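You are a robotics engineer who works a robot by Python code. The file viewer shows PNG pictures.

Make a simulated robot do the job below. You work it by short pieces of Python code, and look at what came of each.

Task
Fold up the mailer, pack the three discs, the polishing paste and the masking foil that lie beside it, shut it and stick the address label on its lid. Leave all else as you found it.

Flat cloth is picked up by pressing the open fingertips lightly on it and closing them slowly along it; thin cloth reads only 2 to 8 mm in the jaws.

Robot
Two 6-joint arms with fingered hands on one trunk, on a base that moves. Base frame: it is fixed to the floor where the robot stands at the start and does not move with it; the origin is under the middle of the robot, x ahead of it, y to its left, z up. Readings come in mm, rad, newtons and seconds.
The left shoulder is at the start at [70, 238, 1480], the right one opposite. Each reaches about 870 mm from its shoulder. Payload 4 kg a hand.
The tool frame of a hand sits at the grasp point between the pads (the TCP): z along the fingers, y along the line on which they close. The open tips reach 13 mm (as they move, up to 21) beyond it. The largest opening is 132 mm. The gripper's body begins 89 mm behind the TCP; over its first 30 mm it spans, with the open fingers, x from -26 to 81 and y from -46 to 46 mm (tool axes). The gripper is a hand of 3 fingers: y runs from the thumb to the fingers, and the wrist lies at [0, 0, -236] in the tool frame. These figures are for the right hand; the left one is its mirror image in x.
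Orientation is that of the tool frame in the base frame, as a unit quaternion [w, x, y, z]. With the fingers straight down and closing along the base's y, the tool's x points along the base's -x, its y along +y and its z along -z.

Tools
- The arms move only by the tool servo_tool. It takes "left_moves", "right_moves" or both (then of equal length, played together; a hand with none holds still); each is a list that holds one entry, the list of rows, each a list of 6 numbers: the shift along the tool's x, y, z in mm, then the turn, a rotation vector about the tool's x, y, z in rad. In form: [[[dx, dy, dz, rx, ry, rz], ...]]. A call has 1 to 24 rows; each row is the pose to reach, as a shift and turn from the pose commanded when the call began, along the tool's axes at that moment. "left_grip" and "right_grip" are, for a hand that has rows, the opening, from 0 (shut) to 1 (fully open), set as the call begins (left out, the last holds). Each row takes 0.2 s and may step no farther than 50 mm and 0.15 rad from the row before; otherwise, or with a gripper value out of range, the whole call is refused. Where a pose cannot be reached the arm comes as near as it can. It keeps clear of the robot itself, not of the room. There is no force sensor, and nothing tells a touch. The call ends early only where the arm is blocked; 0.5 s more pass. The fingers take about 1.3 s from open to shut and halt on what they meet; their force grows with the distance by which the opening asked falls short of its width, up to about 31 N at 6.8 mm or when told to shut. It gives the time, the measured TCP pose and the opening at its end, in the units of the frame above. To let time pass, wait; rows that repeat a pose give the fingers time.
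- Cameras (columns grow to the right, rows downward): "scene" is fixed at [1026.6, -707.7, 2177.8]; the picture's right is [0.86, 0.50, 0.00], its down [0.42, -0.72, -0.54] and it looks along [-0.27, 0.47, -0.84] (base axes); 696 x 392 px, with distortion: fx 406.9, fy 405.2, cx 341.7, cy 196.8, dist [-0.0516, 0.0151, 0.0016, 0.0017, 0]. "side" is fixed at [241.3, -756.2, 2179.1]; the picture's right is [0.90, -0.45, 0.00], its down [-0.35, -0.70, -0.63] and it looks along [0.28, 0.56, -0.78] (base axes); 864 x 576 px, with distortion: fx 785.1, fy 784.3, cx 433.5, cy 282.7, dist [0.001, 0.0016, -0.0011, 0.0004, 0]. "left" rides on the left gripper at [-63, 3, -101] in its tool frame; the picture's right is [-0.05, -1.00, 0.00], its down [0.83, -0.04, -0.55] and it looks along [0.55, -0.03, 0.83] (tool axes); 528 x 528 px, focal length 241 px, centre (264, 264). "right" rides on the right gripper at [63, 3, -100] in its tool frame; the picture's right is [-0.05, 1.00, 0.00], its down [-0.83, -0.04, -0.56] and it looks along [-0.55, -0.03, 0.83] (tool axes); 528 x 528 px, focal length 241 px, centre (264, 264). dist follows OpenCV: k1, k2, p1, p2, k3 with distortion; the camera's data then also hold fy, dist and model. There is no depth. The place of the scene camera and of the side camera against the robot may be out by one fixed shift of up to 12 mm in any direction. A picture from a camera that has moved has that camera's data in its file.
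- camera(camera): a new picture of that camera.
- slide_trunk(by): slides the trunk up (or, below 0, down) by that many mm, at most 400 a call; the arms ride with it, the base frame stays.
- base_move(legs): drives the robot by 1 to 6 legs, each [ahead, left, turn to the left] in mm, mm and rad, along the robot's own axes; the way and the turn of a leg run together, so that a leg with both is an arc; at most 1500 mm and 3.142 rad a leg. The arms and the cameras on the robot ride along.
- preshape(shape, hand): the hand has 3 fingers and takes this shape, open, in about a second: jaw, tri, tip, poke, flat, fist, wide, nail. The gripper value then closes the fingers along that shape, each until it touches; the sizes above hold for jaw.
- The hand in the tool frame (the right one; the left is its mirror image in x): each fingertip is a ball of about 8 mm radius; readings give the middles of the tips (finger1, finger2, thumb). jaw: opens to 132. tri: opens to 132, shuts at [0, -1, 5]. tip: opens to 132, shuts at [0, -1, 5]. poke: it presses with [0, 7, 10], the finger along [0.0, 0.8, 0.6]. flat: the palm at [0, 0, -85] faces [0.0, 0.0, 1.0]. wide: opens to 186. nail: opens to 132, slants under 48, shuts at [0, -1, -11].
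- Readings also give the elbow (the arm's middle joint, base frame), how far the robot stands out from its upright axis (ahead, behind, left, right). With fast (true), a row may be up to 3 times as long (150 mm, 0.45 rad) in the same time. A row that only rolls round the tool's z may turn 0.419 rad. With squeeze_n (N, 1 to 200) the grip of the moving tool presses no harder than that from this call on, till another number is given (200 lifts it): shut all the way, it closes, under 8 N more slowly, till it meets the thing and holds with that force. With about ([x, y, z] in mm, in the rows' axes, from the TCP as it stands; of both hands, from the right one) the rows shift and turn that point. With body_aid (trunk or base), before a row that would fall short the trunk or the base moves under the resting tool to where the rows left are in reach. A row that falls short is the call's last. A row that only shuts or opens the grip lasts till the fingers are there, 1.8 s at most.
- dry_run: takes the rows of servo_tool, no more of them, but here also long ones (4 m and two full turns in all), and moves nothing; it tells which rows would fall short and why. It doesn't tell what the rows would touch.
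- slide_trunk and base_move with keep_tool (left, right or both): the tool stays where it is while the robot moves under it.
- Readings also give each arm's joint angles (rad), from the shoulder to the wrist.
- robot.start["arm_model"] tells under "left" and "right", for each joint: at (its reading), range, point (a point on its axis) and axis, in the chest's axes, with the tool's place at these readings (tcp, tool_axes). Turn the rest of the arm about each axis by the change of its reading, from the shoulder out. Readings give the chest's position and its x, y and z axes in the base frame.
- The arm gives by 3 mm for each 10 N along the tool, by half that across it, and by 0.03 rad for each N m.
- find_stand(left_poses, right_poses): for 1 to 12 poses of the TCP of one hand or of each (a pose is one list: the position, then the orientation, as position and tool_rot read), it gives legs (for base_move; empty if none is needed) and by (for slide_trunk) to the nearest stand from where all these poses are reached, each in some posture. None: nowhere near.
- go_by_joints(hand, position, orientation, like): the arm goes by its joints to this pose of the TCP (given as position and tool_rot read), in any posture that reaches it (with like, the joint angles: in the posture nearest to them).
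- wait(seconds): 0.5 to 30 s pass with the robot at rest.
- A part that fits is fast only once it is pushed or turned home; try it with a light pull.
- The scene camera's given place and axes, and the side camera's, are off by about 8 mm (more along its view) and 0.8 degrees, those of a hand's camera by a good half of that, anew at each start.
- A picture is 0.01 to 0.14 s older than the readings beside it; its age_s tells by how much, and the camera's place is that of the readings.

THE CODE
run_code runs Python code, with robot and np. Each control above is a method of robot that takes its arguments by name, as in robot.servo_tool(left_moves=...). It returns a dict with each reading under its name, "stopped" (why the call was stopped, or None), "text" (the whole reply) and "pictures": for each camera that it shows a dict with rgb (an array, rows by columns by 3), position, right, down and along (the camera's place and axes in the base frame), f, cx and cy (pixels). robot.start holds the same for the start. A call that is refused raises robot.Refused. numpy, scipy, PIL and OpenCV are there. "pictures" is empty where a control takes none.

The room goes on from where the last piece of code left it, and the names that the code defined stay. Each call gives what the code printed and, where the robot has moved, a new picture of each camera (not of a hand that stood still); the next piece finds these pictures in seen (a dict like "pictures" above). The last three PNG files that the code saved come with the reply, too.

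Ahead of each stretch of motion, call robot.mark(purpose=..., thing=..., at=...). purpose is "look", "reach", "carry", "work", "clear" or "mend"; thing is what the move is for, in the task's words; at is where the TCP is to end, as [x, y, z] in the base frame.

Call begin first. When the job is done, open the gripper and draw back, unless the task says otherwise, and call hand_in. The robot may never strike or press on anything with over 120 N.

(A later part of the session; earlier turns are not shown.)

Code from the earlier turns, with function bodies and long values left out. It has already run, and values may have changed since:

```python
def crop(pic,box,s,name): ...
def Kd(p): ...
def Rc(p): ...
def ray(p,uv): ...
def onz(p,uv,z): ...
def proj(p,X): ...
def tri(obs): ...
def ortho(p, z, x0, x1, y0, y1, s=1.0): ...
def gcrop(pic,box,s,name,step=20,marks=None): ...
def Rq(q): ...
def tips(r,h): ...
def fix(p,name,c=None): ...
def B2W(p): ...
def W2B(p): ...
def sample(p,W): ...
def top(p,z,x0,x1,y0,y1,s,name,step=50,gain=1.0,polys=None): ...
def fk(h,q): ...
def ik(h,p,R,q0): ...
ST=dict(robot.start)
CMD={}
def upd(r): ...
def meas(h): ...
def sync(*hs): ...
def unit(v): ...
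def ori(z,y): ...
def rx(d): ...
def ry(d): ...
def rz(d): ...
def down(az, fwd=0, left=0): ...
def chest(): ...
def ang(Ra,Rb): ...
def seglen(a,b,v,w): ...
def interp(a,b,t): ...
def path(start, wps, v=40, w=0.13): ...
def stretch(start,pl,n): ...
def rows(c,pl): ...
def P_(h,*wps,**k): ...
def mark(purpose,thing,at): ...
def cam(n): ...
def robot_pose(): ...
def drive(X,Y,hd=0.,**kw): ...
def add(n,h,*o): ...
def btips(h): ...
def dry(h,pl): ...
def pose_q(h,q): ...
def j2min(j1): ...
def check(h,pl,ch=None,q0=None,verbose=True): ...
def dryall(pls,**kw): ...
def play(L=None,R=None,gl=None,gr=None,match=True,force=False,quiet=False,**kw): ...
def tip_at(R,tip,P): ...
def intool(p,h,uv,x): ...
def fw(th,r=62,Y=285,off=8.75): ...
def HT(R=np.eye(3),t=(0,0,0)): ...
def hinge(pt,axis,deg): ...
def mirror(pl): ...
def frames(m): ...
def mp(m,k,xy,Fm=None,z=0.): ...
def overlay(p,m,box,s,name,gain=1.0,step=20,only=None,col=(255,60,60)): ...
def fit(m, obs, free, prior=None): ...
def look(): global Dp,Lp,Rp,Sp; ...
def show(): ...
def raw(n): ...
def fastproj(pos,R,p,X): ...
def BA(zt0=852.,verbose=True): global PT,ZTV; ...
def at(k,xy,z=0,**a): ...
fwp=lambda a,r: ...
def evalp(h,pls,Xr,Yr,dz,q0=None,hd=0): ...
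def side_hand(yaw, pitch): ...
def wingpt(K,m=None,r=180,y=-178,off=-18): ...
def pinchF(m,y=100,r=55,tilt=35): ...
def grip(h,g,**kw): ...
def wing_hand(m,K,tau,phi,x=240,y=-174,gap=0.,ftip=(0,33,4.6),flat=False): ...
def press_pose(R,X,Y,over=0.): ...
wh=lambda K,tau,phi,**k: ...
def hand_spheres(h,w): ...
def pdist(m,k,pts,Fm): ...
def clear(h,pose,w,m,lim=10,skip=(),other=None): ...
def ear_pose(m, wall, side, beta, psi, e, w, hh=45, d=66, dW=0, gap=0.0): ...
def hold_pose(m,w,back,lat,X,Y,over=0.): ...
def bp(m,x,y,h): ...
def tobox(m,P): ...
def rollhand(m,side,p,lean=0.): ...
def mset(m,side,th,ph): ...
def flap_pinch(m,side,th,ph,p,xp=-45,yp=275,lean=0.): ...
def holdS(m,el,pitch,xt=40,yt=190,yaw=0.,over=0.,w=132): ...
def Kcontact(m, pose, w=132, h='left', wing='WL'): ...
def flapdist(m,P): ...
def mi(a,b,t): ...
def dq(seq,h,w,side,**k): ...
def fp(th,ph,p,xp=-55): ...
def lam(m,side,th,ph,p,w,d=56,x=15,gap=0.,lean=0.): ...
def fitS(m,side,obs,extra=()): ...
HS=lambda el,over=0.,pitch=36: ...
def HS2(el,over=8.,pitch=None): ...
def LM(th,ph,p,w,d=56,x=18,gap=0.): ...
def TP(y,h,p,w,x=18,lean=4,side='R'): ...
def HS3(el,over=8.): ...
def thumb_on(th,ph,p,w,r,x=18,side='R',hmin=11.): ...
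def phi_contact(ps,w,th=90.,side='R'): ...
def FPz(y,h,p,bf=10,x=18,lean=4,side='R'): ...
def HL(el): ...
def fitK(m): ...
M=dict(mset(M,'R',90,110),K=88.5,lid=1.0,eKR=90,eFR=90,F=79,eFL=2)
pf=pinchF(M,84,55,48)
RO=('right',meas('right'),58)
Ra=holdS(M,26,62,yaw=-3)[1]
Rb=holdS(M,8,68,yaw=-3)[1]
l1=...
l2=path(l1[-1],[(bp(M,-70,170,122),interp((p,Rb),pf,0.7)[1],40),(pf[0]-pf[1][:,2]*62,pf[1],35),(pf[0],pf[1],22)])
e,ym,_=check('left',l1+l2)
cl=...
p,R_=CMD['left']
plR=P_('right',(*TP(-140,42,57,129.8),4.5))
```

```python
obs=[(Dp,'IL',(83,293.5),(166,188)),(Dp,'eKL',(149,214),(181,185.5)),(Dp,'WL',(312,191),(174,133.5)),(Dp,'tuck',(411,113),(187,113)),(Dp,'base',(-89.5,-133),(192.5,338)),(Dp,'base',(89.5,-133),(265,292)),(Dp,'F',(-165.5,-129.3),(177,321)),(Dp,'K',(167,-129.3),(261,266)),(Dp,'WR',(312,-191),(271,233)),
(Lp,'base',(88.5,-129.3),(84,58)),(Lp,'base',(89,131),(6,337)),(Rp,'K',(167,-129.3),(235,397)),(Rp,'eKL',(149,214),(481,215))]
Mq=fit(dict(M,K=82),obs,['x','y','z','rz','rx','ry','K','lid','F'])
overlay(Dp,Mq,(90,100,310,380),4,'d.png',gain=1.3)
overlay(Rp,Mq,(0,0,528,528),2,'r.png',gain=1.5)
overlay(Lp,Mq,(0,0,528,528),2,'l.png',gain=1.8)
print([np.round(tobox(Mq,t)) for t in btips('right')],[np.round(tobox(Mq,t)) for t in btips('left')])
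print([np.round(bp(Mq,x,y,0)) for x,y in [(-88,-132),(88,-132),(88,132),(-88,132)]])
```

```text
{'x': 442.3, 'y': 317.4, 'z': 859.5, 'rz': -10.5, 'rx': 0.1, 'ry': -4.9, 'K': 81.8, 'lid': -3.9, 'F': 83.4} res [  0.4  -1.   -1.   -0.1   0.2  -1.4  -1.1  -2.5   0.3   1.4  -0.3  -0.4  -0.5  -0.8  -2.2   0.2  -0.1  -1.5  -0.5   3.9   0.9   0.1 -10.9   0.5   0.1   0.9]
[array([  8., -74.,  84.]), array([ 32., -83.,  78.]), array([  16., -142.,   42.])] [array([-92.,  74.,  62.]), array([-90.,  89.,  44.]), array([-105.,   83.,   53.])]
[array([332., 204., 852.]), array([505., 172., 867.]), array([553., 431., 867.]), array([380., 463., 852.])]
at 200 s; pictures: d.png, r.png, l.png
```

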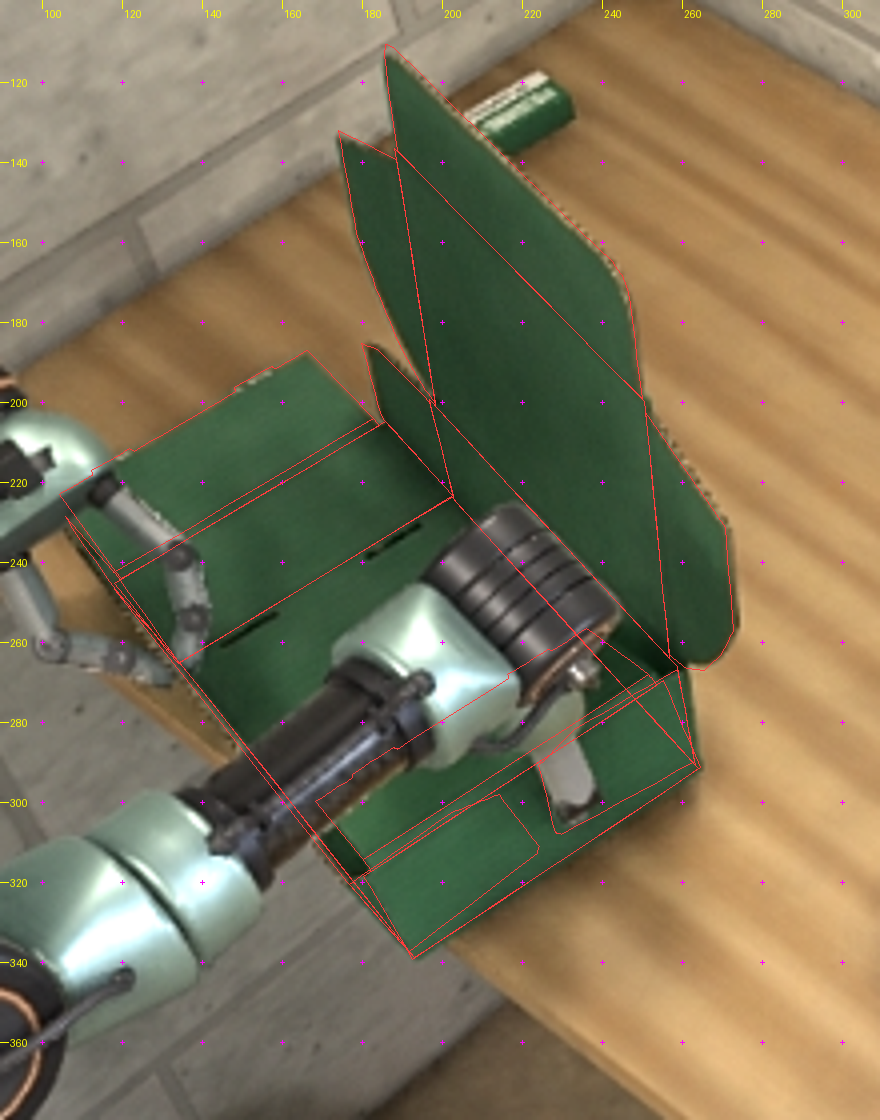

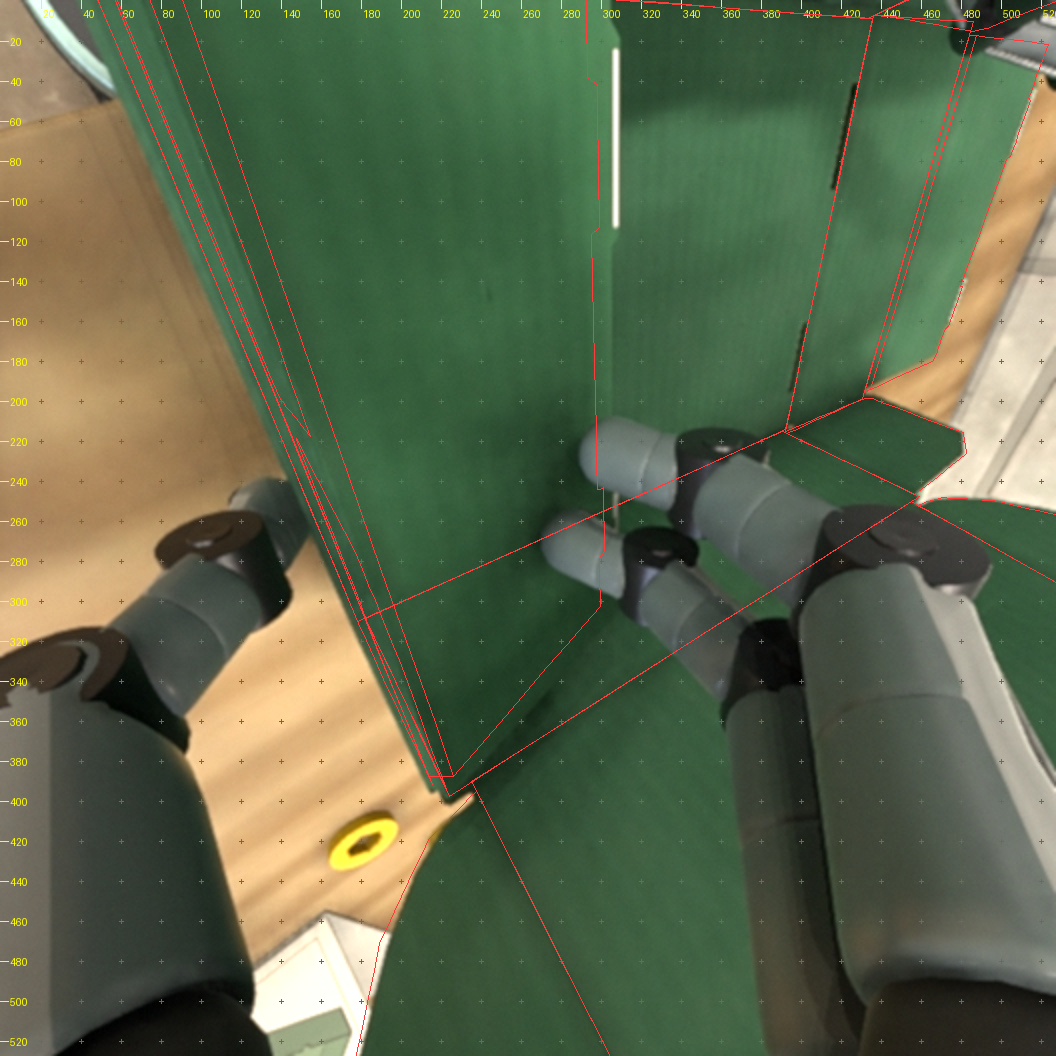

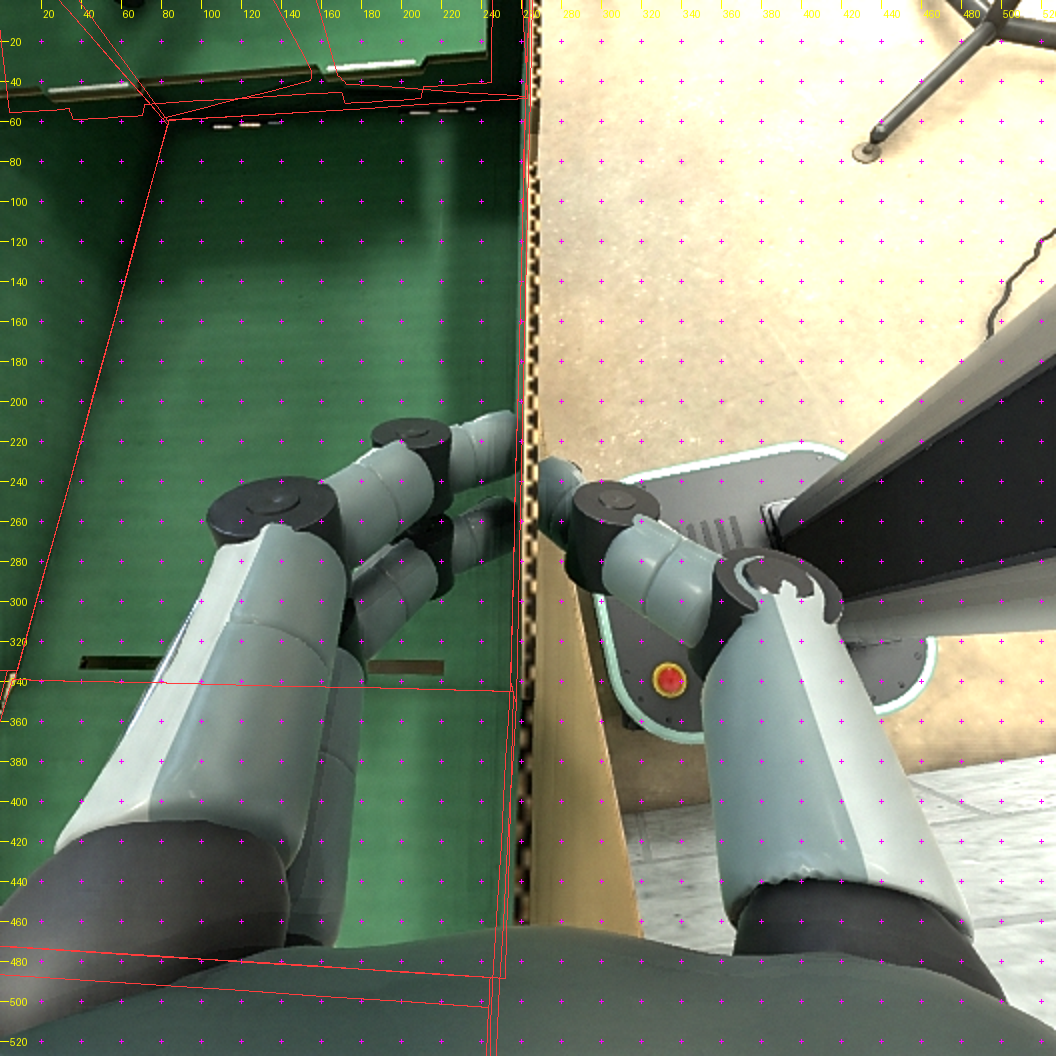

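```python
M=dict(Mq,z=852.9,rx=0,ry=0,x=442,y=315.5,rz=-10.6,K=80,lid=-1.5,F=91)
def TPo(y,h,p,off,x=18,lean=4,side='R'):
    R=rollhand(M,side,p,lean); return tip_at(R,(0,off,4),bp(M,x,y,h)),R
tr=TPo(-139.5,36,61,-59.3,x=17)
pl_=pinchF(M,82,53,48); pl_=(pl_[0]-[0,0,2.5],pl_[1])
print(tr[0]-CMD['right'][0],tr[0]-meas('right')[0],pl_[0]-CMD['left'][0],pl_[0]-meas('left')[0])
plR=P_('right',(*tr,3)); plL=P_('left',(*pl_,3))
mark('mend','mailer',tr[0])
play(L=plL,R=plR)
print(ST['left_fingertips'],ST['right_fingertips'],[np.round(tobox(M,t)) for t in btips('right')])
look()
overlay(Dp,M,(90,100,310,380),4,'d.png',gain=1.3)
overlay(Lp,M,(0,0,528,528),2,'l.png',gain=1.8)
```

```text
[  3.6  -4.3 -17.1] [  4.7   1.6 -15.8] [14.2 -1.3  0.6] [15.8 -4.4  0.1]
left p [369.8 417.6 907.5] cmd-meas [ 1.8 -2.5 -1.4] dang 0.4 w 3.3 q [-0.342, -0.115, 0.0, 1.672, 0.705, -1.56, -0.3]
right p [439.8 221.1 922.8] cmd-meas [ 2.2  3.2 -1.7] dang 0.9 w 49.6 q [-0.386, 0.147, 0.0, 1.916, 0.606, -1.36, -1.381]
chest [ 112.3  388.9 1479.9] [0.02, -0.07, -0.1]
[[-11.6, 7.1, 4.2], [12.4, 6.9, 4.0], [-0.1, -6.4, 2.8]] [[11.5, 20.6, 3.8], [-12.3, 11.1, 4.0], [0.6, -55.4, 3.8]] [array([  4., -73.,  76.]), array([ 28., -82.,  72.]), array([  15., -140.,   40.])]
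at 202 s; pictures: scene, right, left, side, d.png, l.png
```

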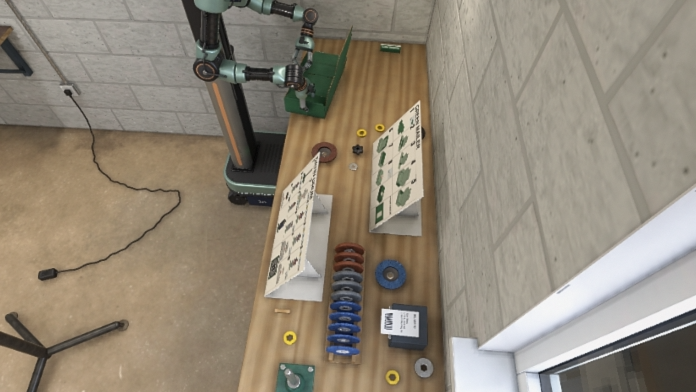

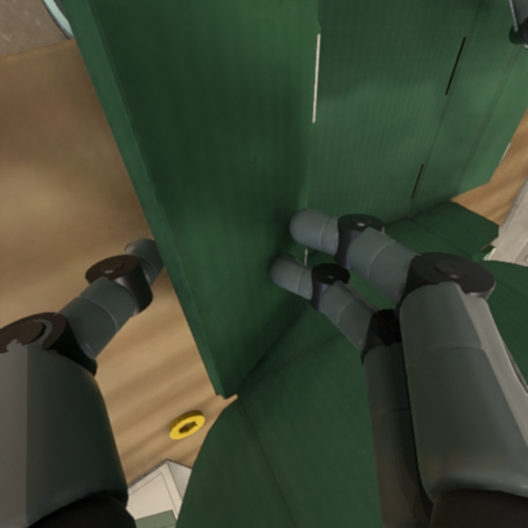

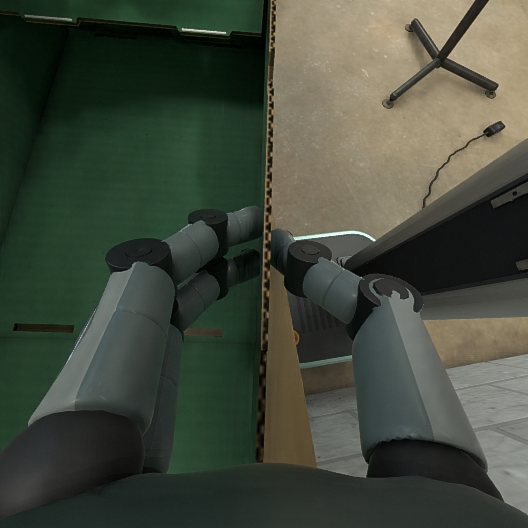

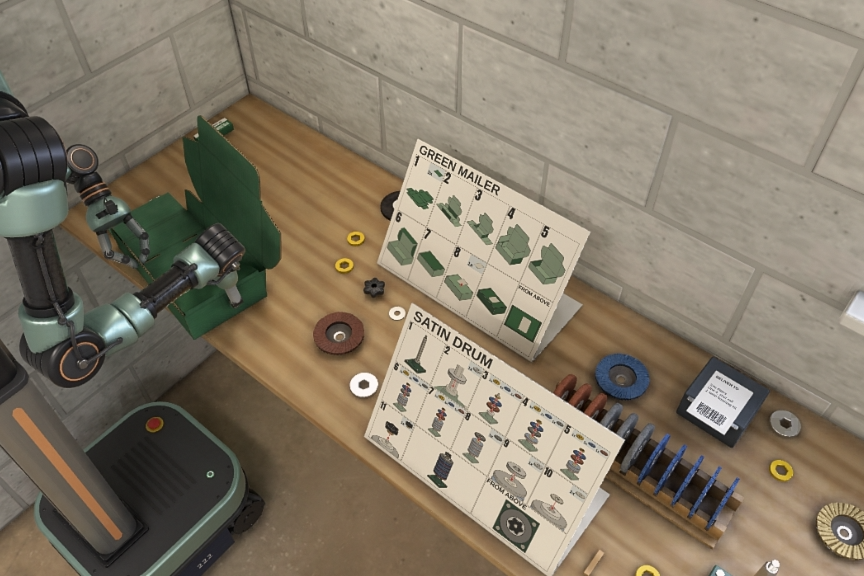

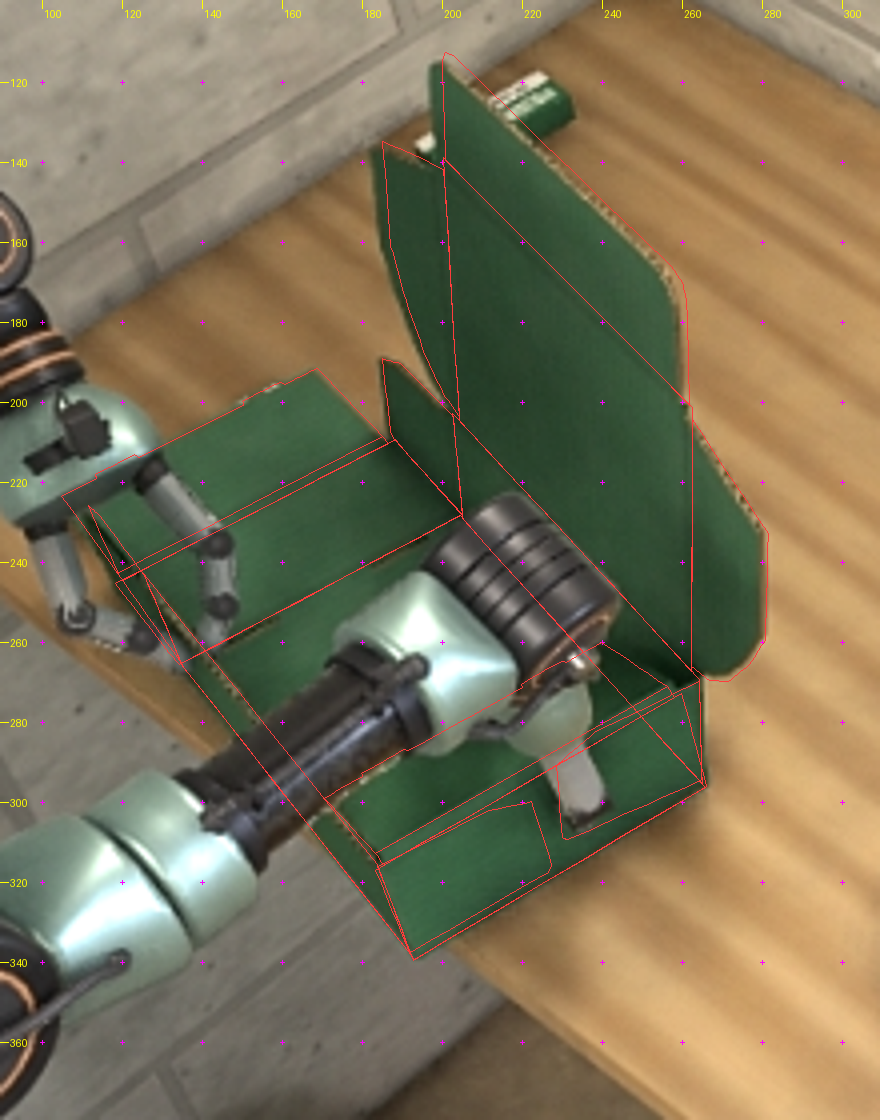

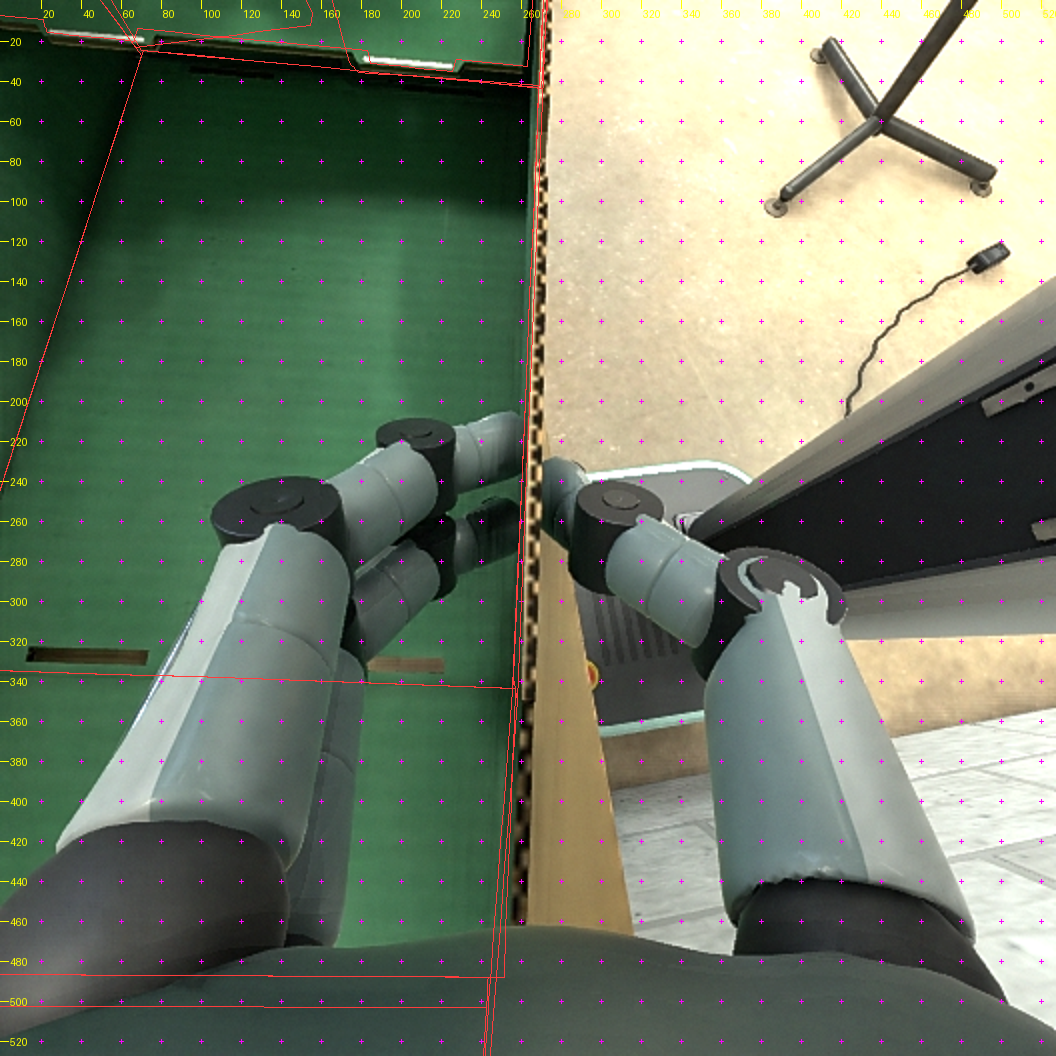

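```python
tr=TPo(-138.5,31,64,-55.4,x=17)
print(tr[0]-CMD['right'][0])
mark('work','mailer',tr[0])
play(R=P_('right',(*tr,2.5)))
print(ST['left_fingertips'],ST['right_fingertips'],[np.round(tobox(M,t)) for t in btips('right')])
look()
overlay(Dp,M,(90,100,310,380),4,'d.png',gain=1.3)
overlay(Rp,M,(0,0,528,528),2,'r.png',gain=1.6)
```

```text
[-0.2 -0.9 -9.4]
left p [370.  417.6 907.5] cmd-meas [ 1.6 -2.5 -1.4] dang 0.4 w 3.3 q [-0.34, -0.115, 0.0, 1.67, 0.705, -1.559, -0.3]
right p [439.9 222.3 917.5] cmd-meas [ 1.9  1.2 -5.7] dang 0.4 w 50.4 q [-0.38, 0.11, 0.0, 1.909, 0.531, -1.37, -1.393]
chest [ 110.8  390.4 1479.9] [0.01, -0.1, -0.1]
[[-11.6, 7.1, 4.2], [12.4, 6.9, 4.0], [0.4, -6.3, 3.2]] [[11.5, 20.6, 3.8], [-11.5, 11.5, 4.1], [-1.0, -53.8, 3.2]] [array([  4., -71.,  69.]), array([ 27., -80.,  67.]), array([  16., -139.,   39.])]
at 203 s; pictures: scene, right, side, d.png, r.png
```

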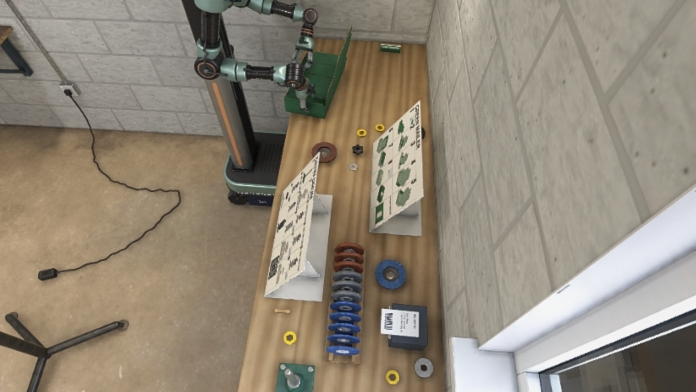

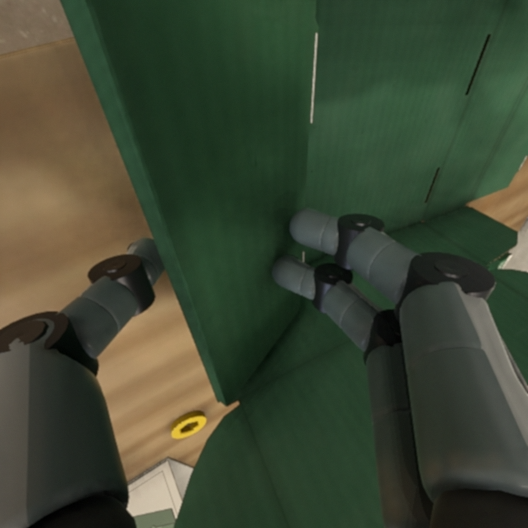

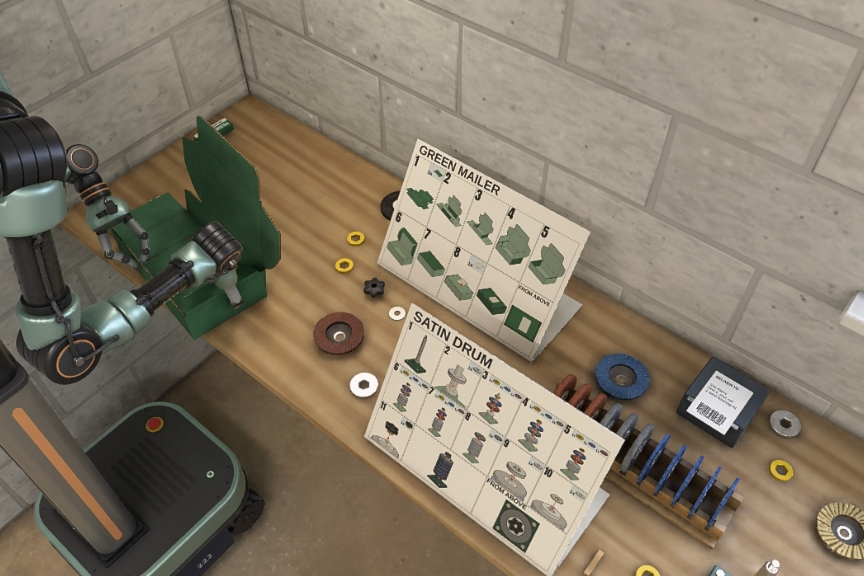

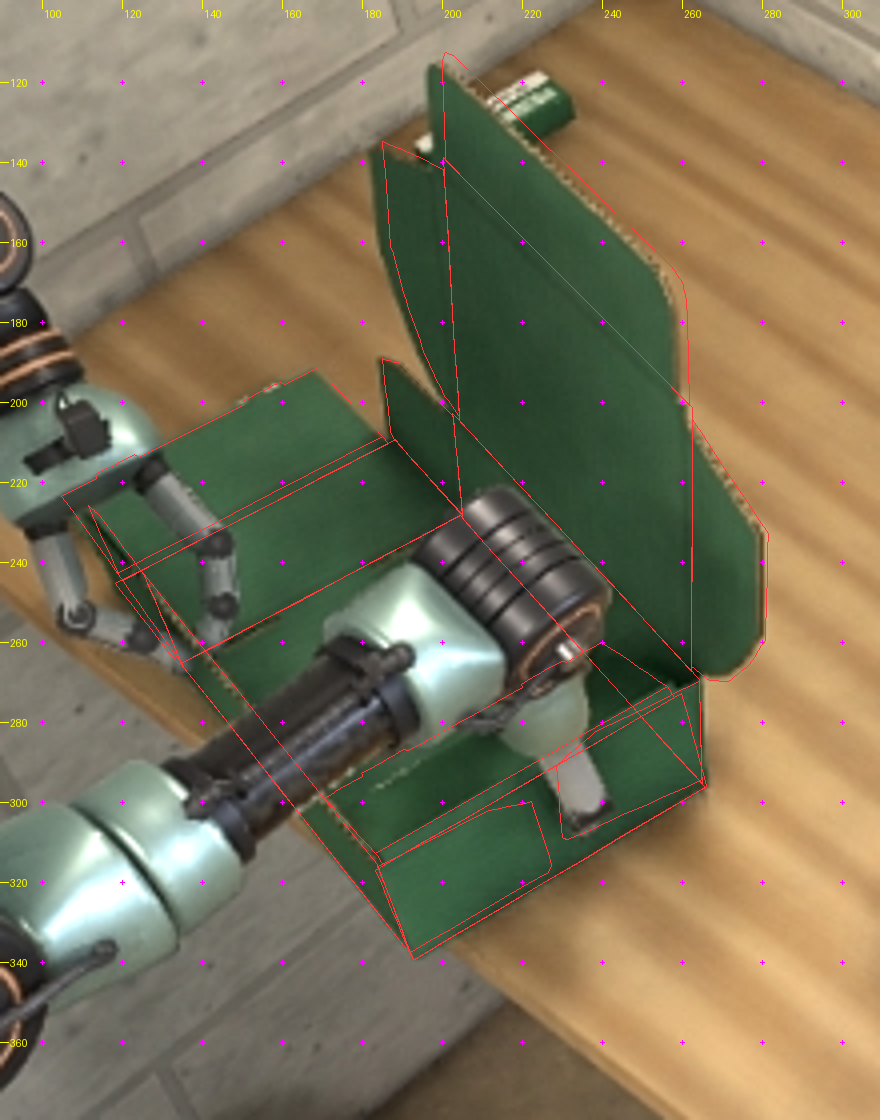

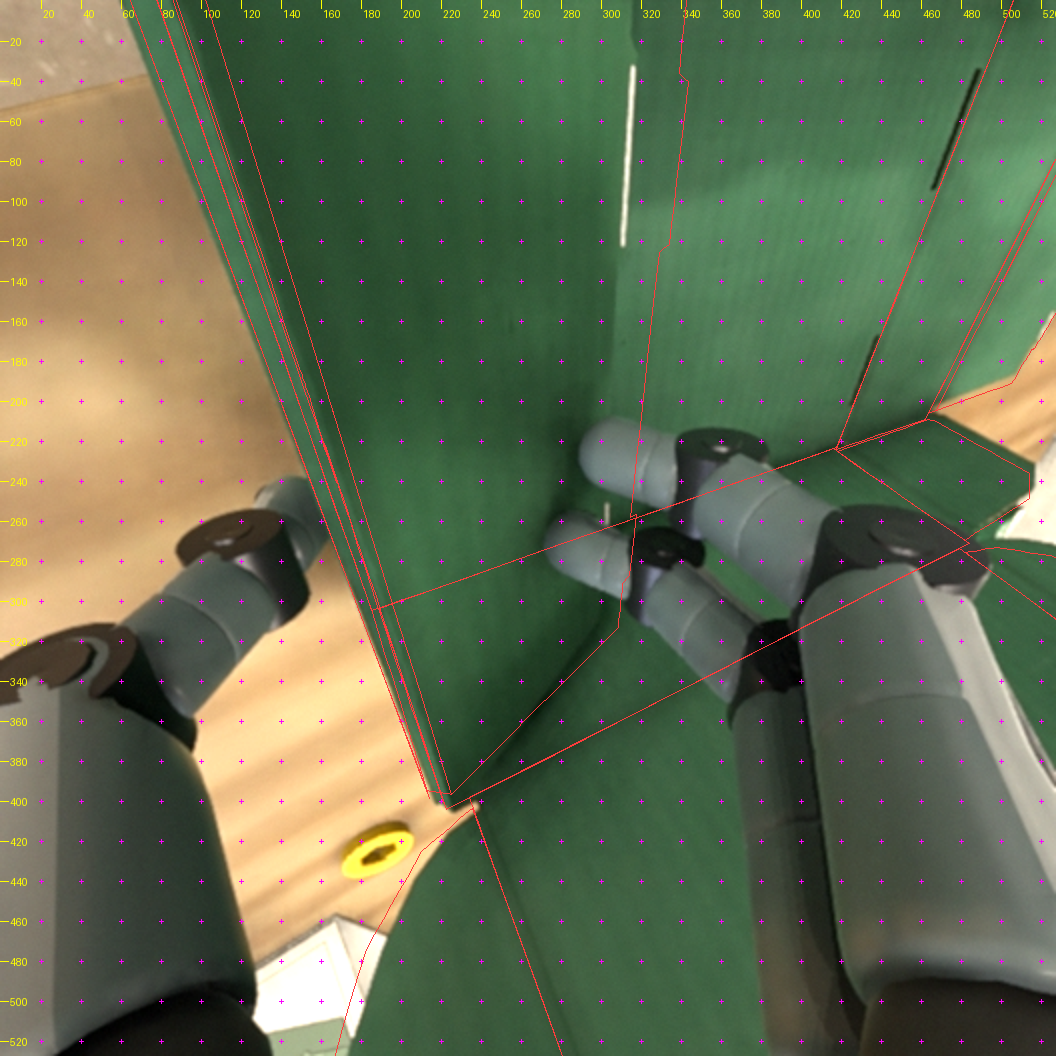

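```python
tr=TPo(-139.5,33,73,-53,x=17)
print(tr[0]-CMD['right'][0])
play(R=P_('right',(*tr,2.5),w=0.04))
print(ST['left_fingertips'],ST['right_fingertips'],[np.round(tobox(M,t)) for t in btips('right')])
look()
overlay(Dp,M,(90,100,310,380),4,'d.png',gain=1.3)
overlay(Rp,mset(M,'R',90,128),(0,0,528,528),2,'r.png',gain=1.6)
```

```text
[ 0.1  0.5 -6.6]
left p [370.  417.7 907.5] cmd-meas [ 1.6 -2.6 -1.4] dang 0.5 w 3.3 q [-0.34, -0.117, 0.0, 1.67, 0.705, -1.559, -0.3]
right p [440.9 224.5 913.6] cmd-meas [ 1.  -0.5 -8.4] dang 0.5 w 51.4 q [-0.363, -0.03, 0.0, 1.927, 0.26, -1.442, -1.403]
chest [ 111.4  390.6 1480.3] [-0.03, -0.1, -0.1]
[[-11.6, 7.1, 4.2], [12.4, 6.9, 4.0], [0.4, -6.3, 3.2]] [[11.5, 20.6, 3.8], [-12.2, 13.9, 4.2], [-1.0, -53.8, 3.2]] [array([  5., -69.,  62.]), array([ 28., -75.,  62.]), array([  17., -140.,   42.])]
at 204 s; pictures: scene, right, side, d.png, r.png
```

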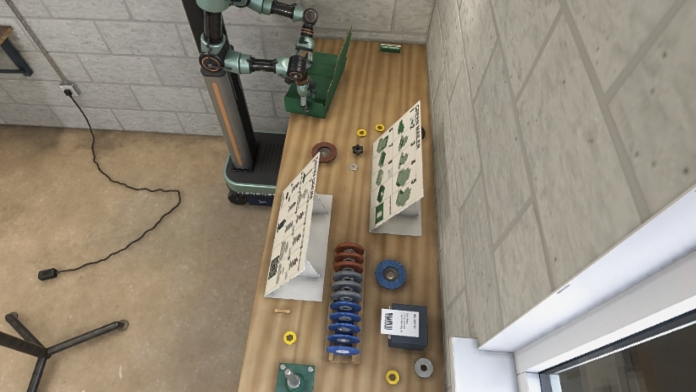

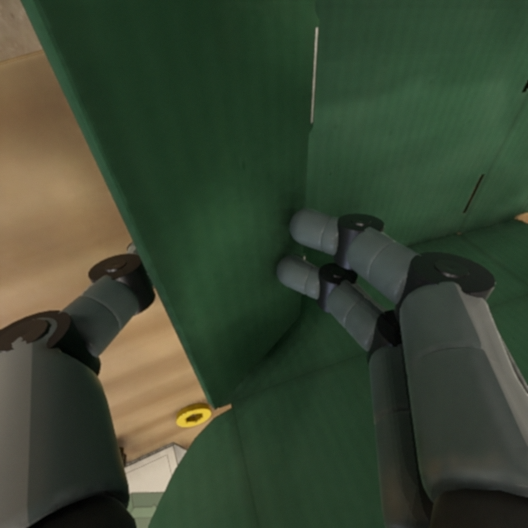

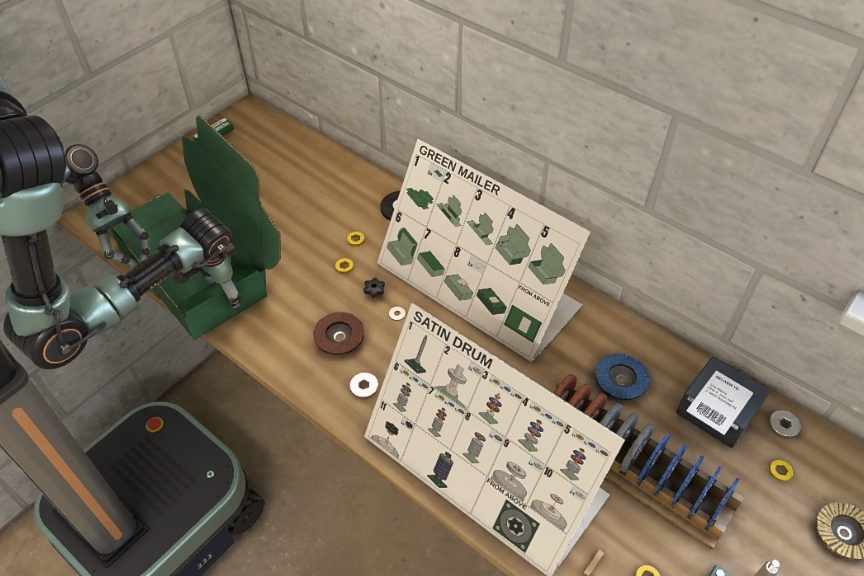

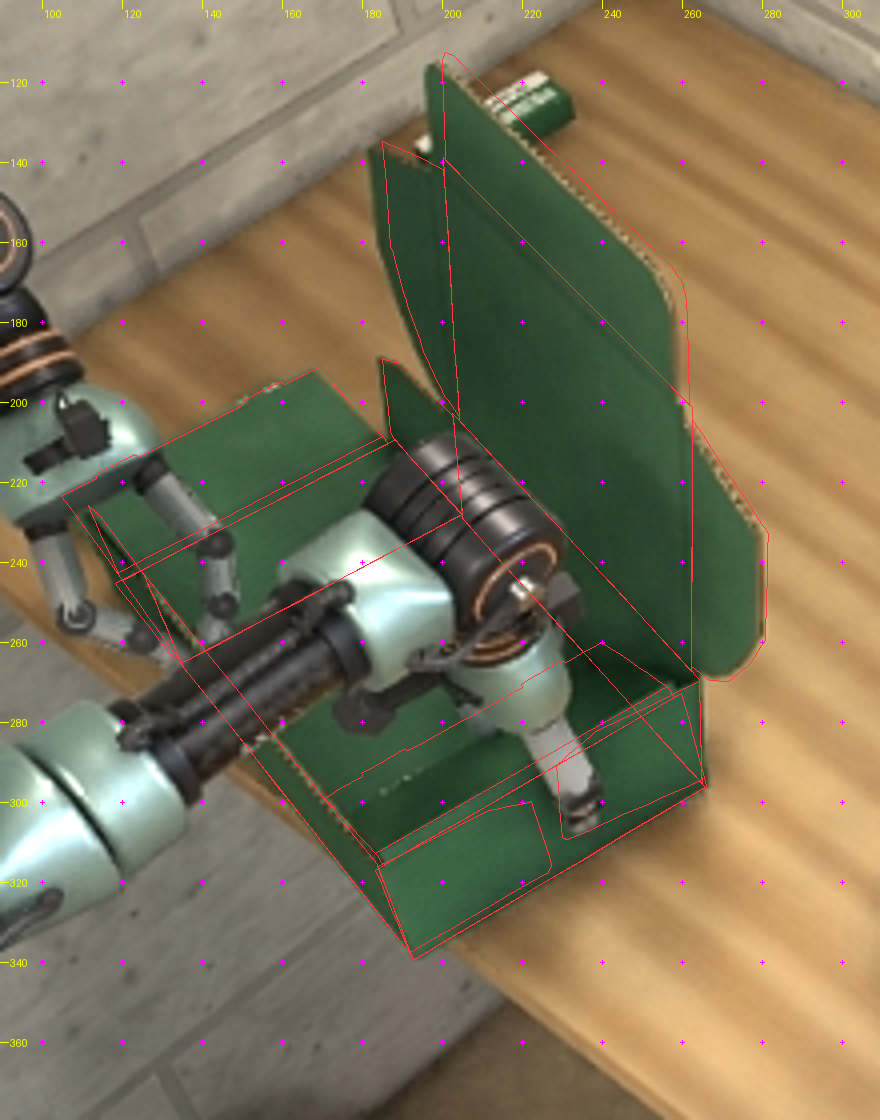

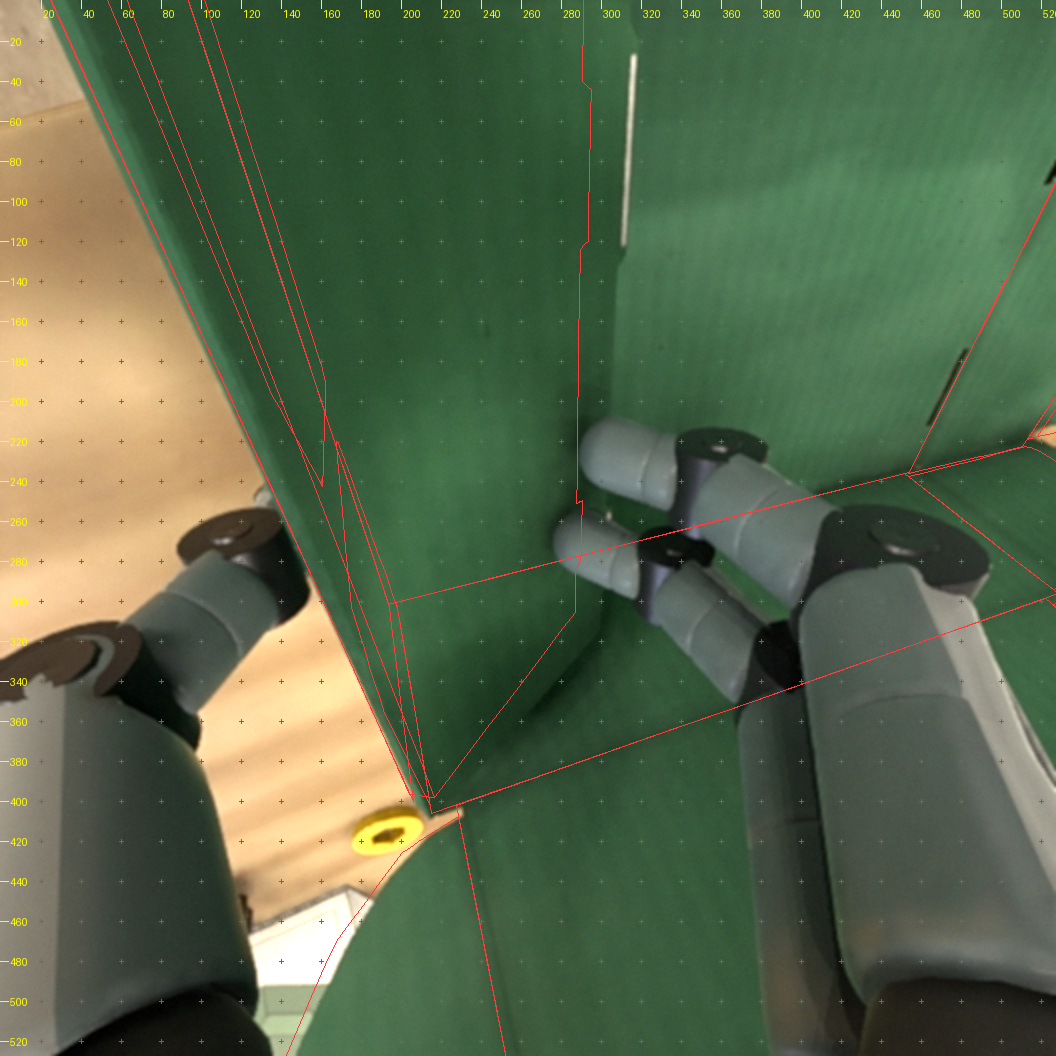

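```python
M=dict(mset(M,'R',90,121),K=80.5,lid=-0.5)
def HS4(el,over=8.,pitch=38): return holdS(M,el,pitch,43-8*np.radians(el-40)*0.8,184,-3,over)
p,R_=CMD['left']
Ra=holdS(M,22,60,yaw=-3)[1]; Rb=holdS(M,8,66,yaw=-3)[1]
sA=HS4(36,0,40)
l0=P_('left',(p+[0,0,3],R_,1.5),(p-R_[:,2]*62,R_,25))
l1=path(l0[-1],[(bp(M,-55,175,122),interp((p,R_),(p,Rb),0.4)[1],35),(bp(M,30,214,104),Rb,35),(bp(M,104,216,84),Ra,30),(sA[0]+[0,12,20],interp((p,Ra),sA,0.7)[1],22),(sA[0]+[0,0,7],sA[1],12)])
check('left',l0+l1)
RO=('right',meas('right'),58)
for i,ps in enumerate(l0): print(i,np.round(tobox(M,ps[0])),clear('left',ps,44,M,10))
for i,ps in enumerate(l1): print(i,np.round(tobox(M,ps[0])),clear('left',ps,min(132,44+22*(i+1)),M,12,other=RO))
print([Kcontact(M,HS4(e)) for e in (36,42,48,54,57)])
```

```text
left n 18 ikerr 0.0 margin 0.24 self 0.02 |j6|>1.46 jump 0.15 armYmax 718 armZmin 1002 q [0.33, 0.01, 0.0, 0.91, 0.88, -1.46, -0.97]
0 [-88.  85.  55.] []
1 [-88.  85.  56.] []
2 [-87. 100.  69.] []
3 [-87. 116.  82.] []
4 [-87. 131.  95.] []
0 [-71. 153. 108.] []
1 [-55. 175. 122.] []
2 [-27. 188. 116.] []
3 [  2. 201. 110.] []
4 [ 30. 214. 104.] []
5 [ 55. 215.  97.] ['WL:fmid 10']
6 [ 79. 215.  91.] []
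7 [104. 216.  84.] []
8 [104. 202.  78.] []
9 [103. 188.  71.] []
10 [103. 174.  65.] ['WL:fprox 11']
11 [104. 168.  59.] []
12 [105. 162.  52.] ['SL:ttip 5', 'bench:ttip 9']
[(np.float64(68.0), ('WL', 'fprox', array([207., 180., -12.]))), (np.float64(76.0), ('WL', 'fprox', array([212., 185., -11.]))), (np.float64(82.0), ('WL', 'fprox', array([215., 179., -12.]))), (np.float64(89.0), ('WL', 'fprox', array([222., 186., -12.]))), (np.float64(92.0), ('WL', 'fprox', array([224., 184., -13.])))]
at 204 s; pictures: none, as the robot has not moved
```

```python
mark('reach','mailer',sA[0])
play(L=l0,gl=0.33,quiet=True,squeeze_n=200); play(L=l1,gl=1.0)
print(ST['left_fingertips'],ST['right_fingertips'],[np.round(tobox(M,t)) for t in btips('right')])
look()
overlay(Dp,M,(90,100,310,380),4,'d.png',gain=1.3)
overlay(Lp,M,(0,0,528,528),2,'l.png',gain=1.8)
```

```text
left p [574.3 457.2 903. ] cmd-meas [ 1.  -1.9  1.9] dang 0.2 w 131.5 q [0.302, 0.021, 0.0, 0.949, 0.89, -1.473, -0.965]
right p [442.  223.8 912.5] cmd-meas [-0.1  0.2 -7.3] dang 0.3 w 51.2 q [-0.365, -0.031, 0.0, 1.929, 0.255, -1.445, -1.405]
chest [ 113.7  389.6 1479.5] [-0.02, -0.01, -0.1]
[[-11.4, 74.0, 5.1], [11.6, 74.2, 5.5], [-0.8, -74.4, 4.2]] [[11.5, 20.6, 3.8], [-12.2, 13.9, 4.2], [-1.0, -53.8, 3.2]] [array([  6., -69.,  61.]), array([ 29., -76.,  60.]), array([  18., -141.,   41.])]
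at 208 s; pictures: scene, left, side, d.png, l.png
```

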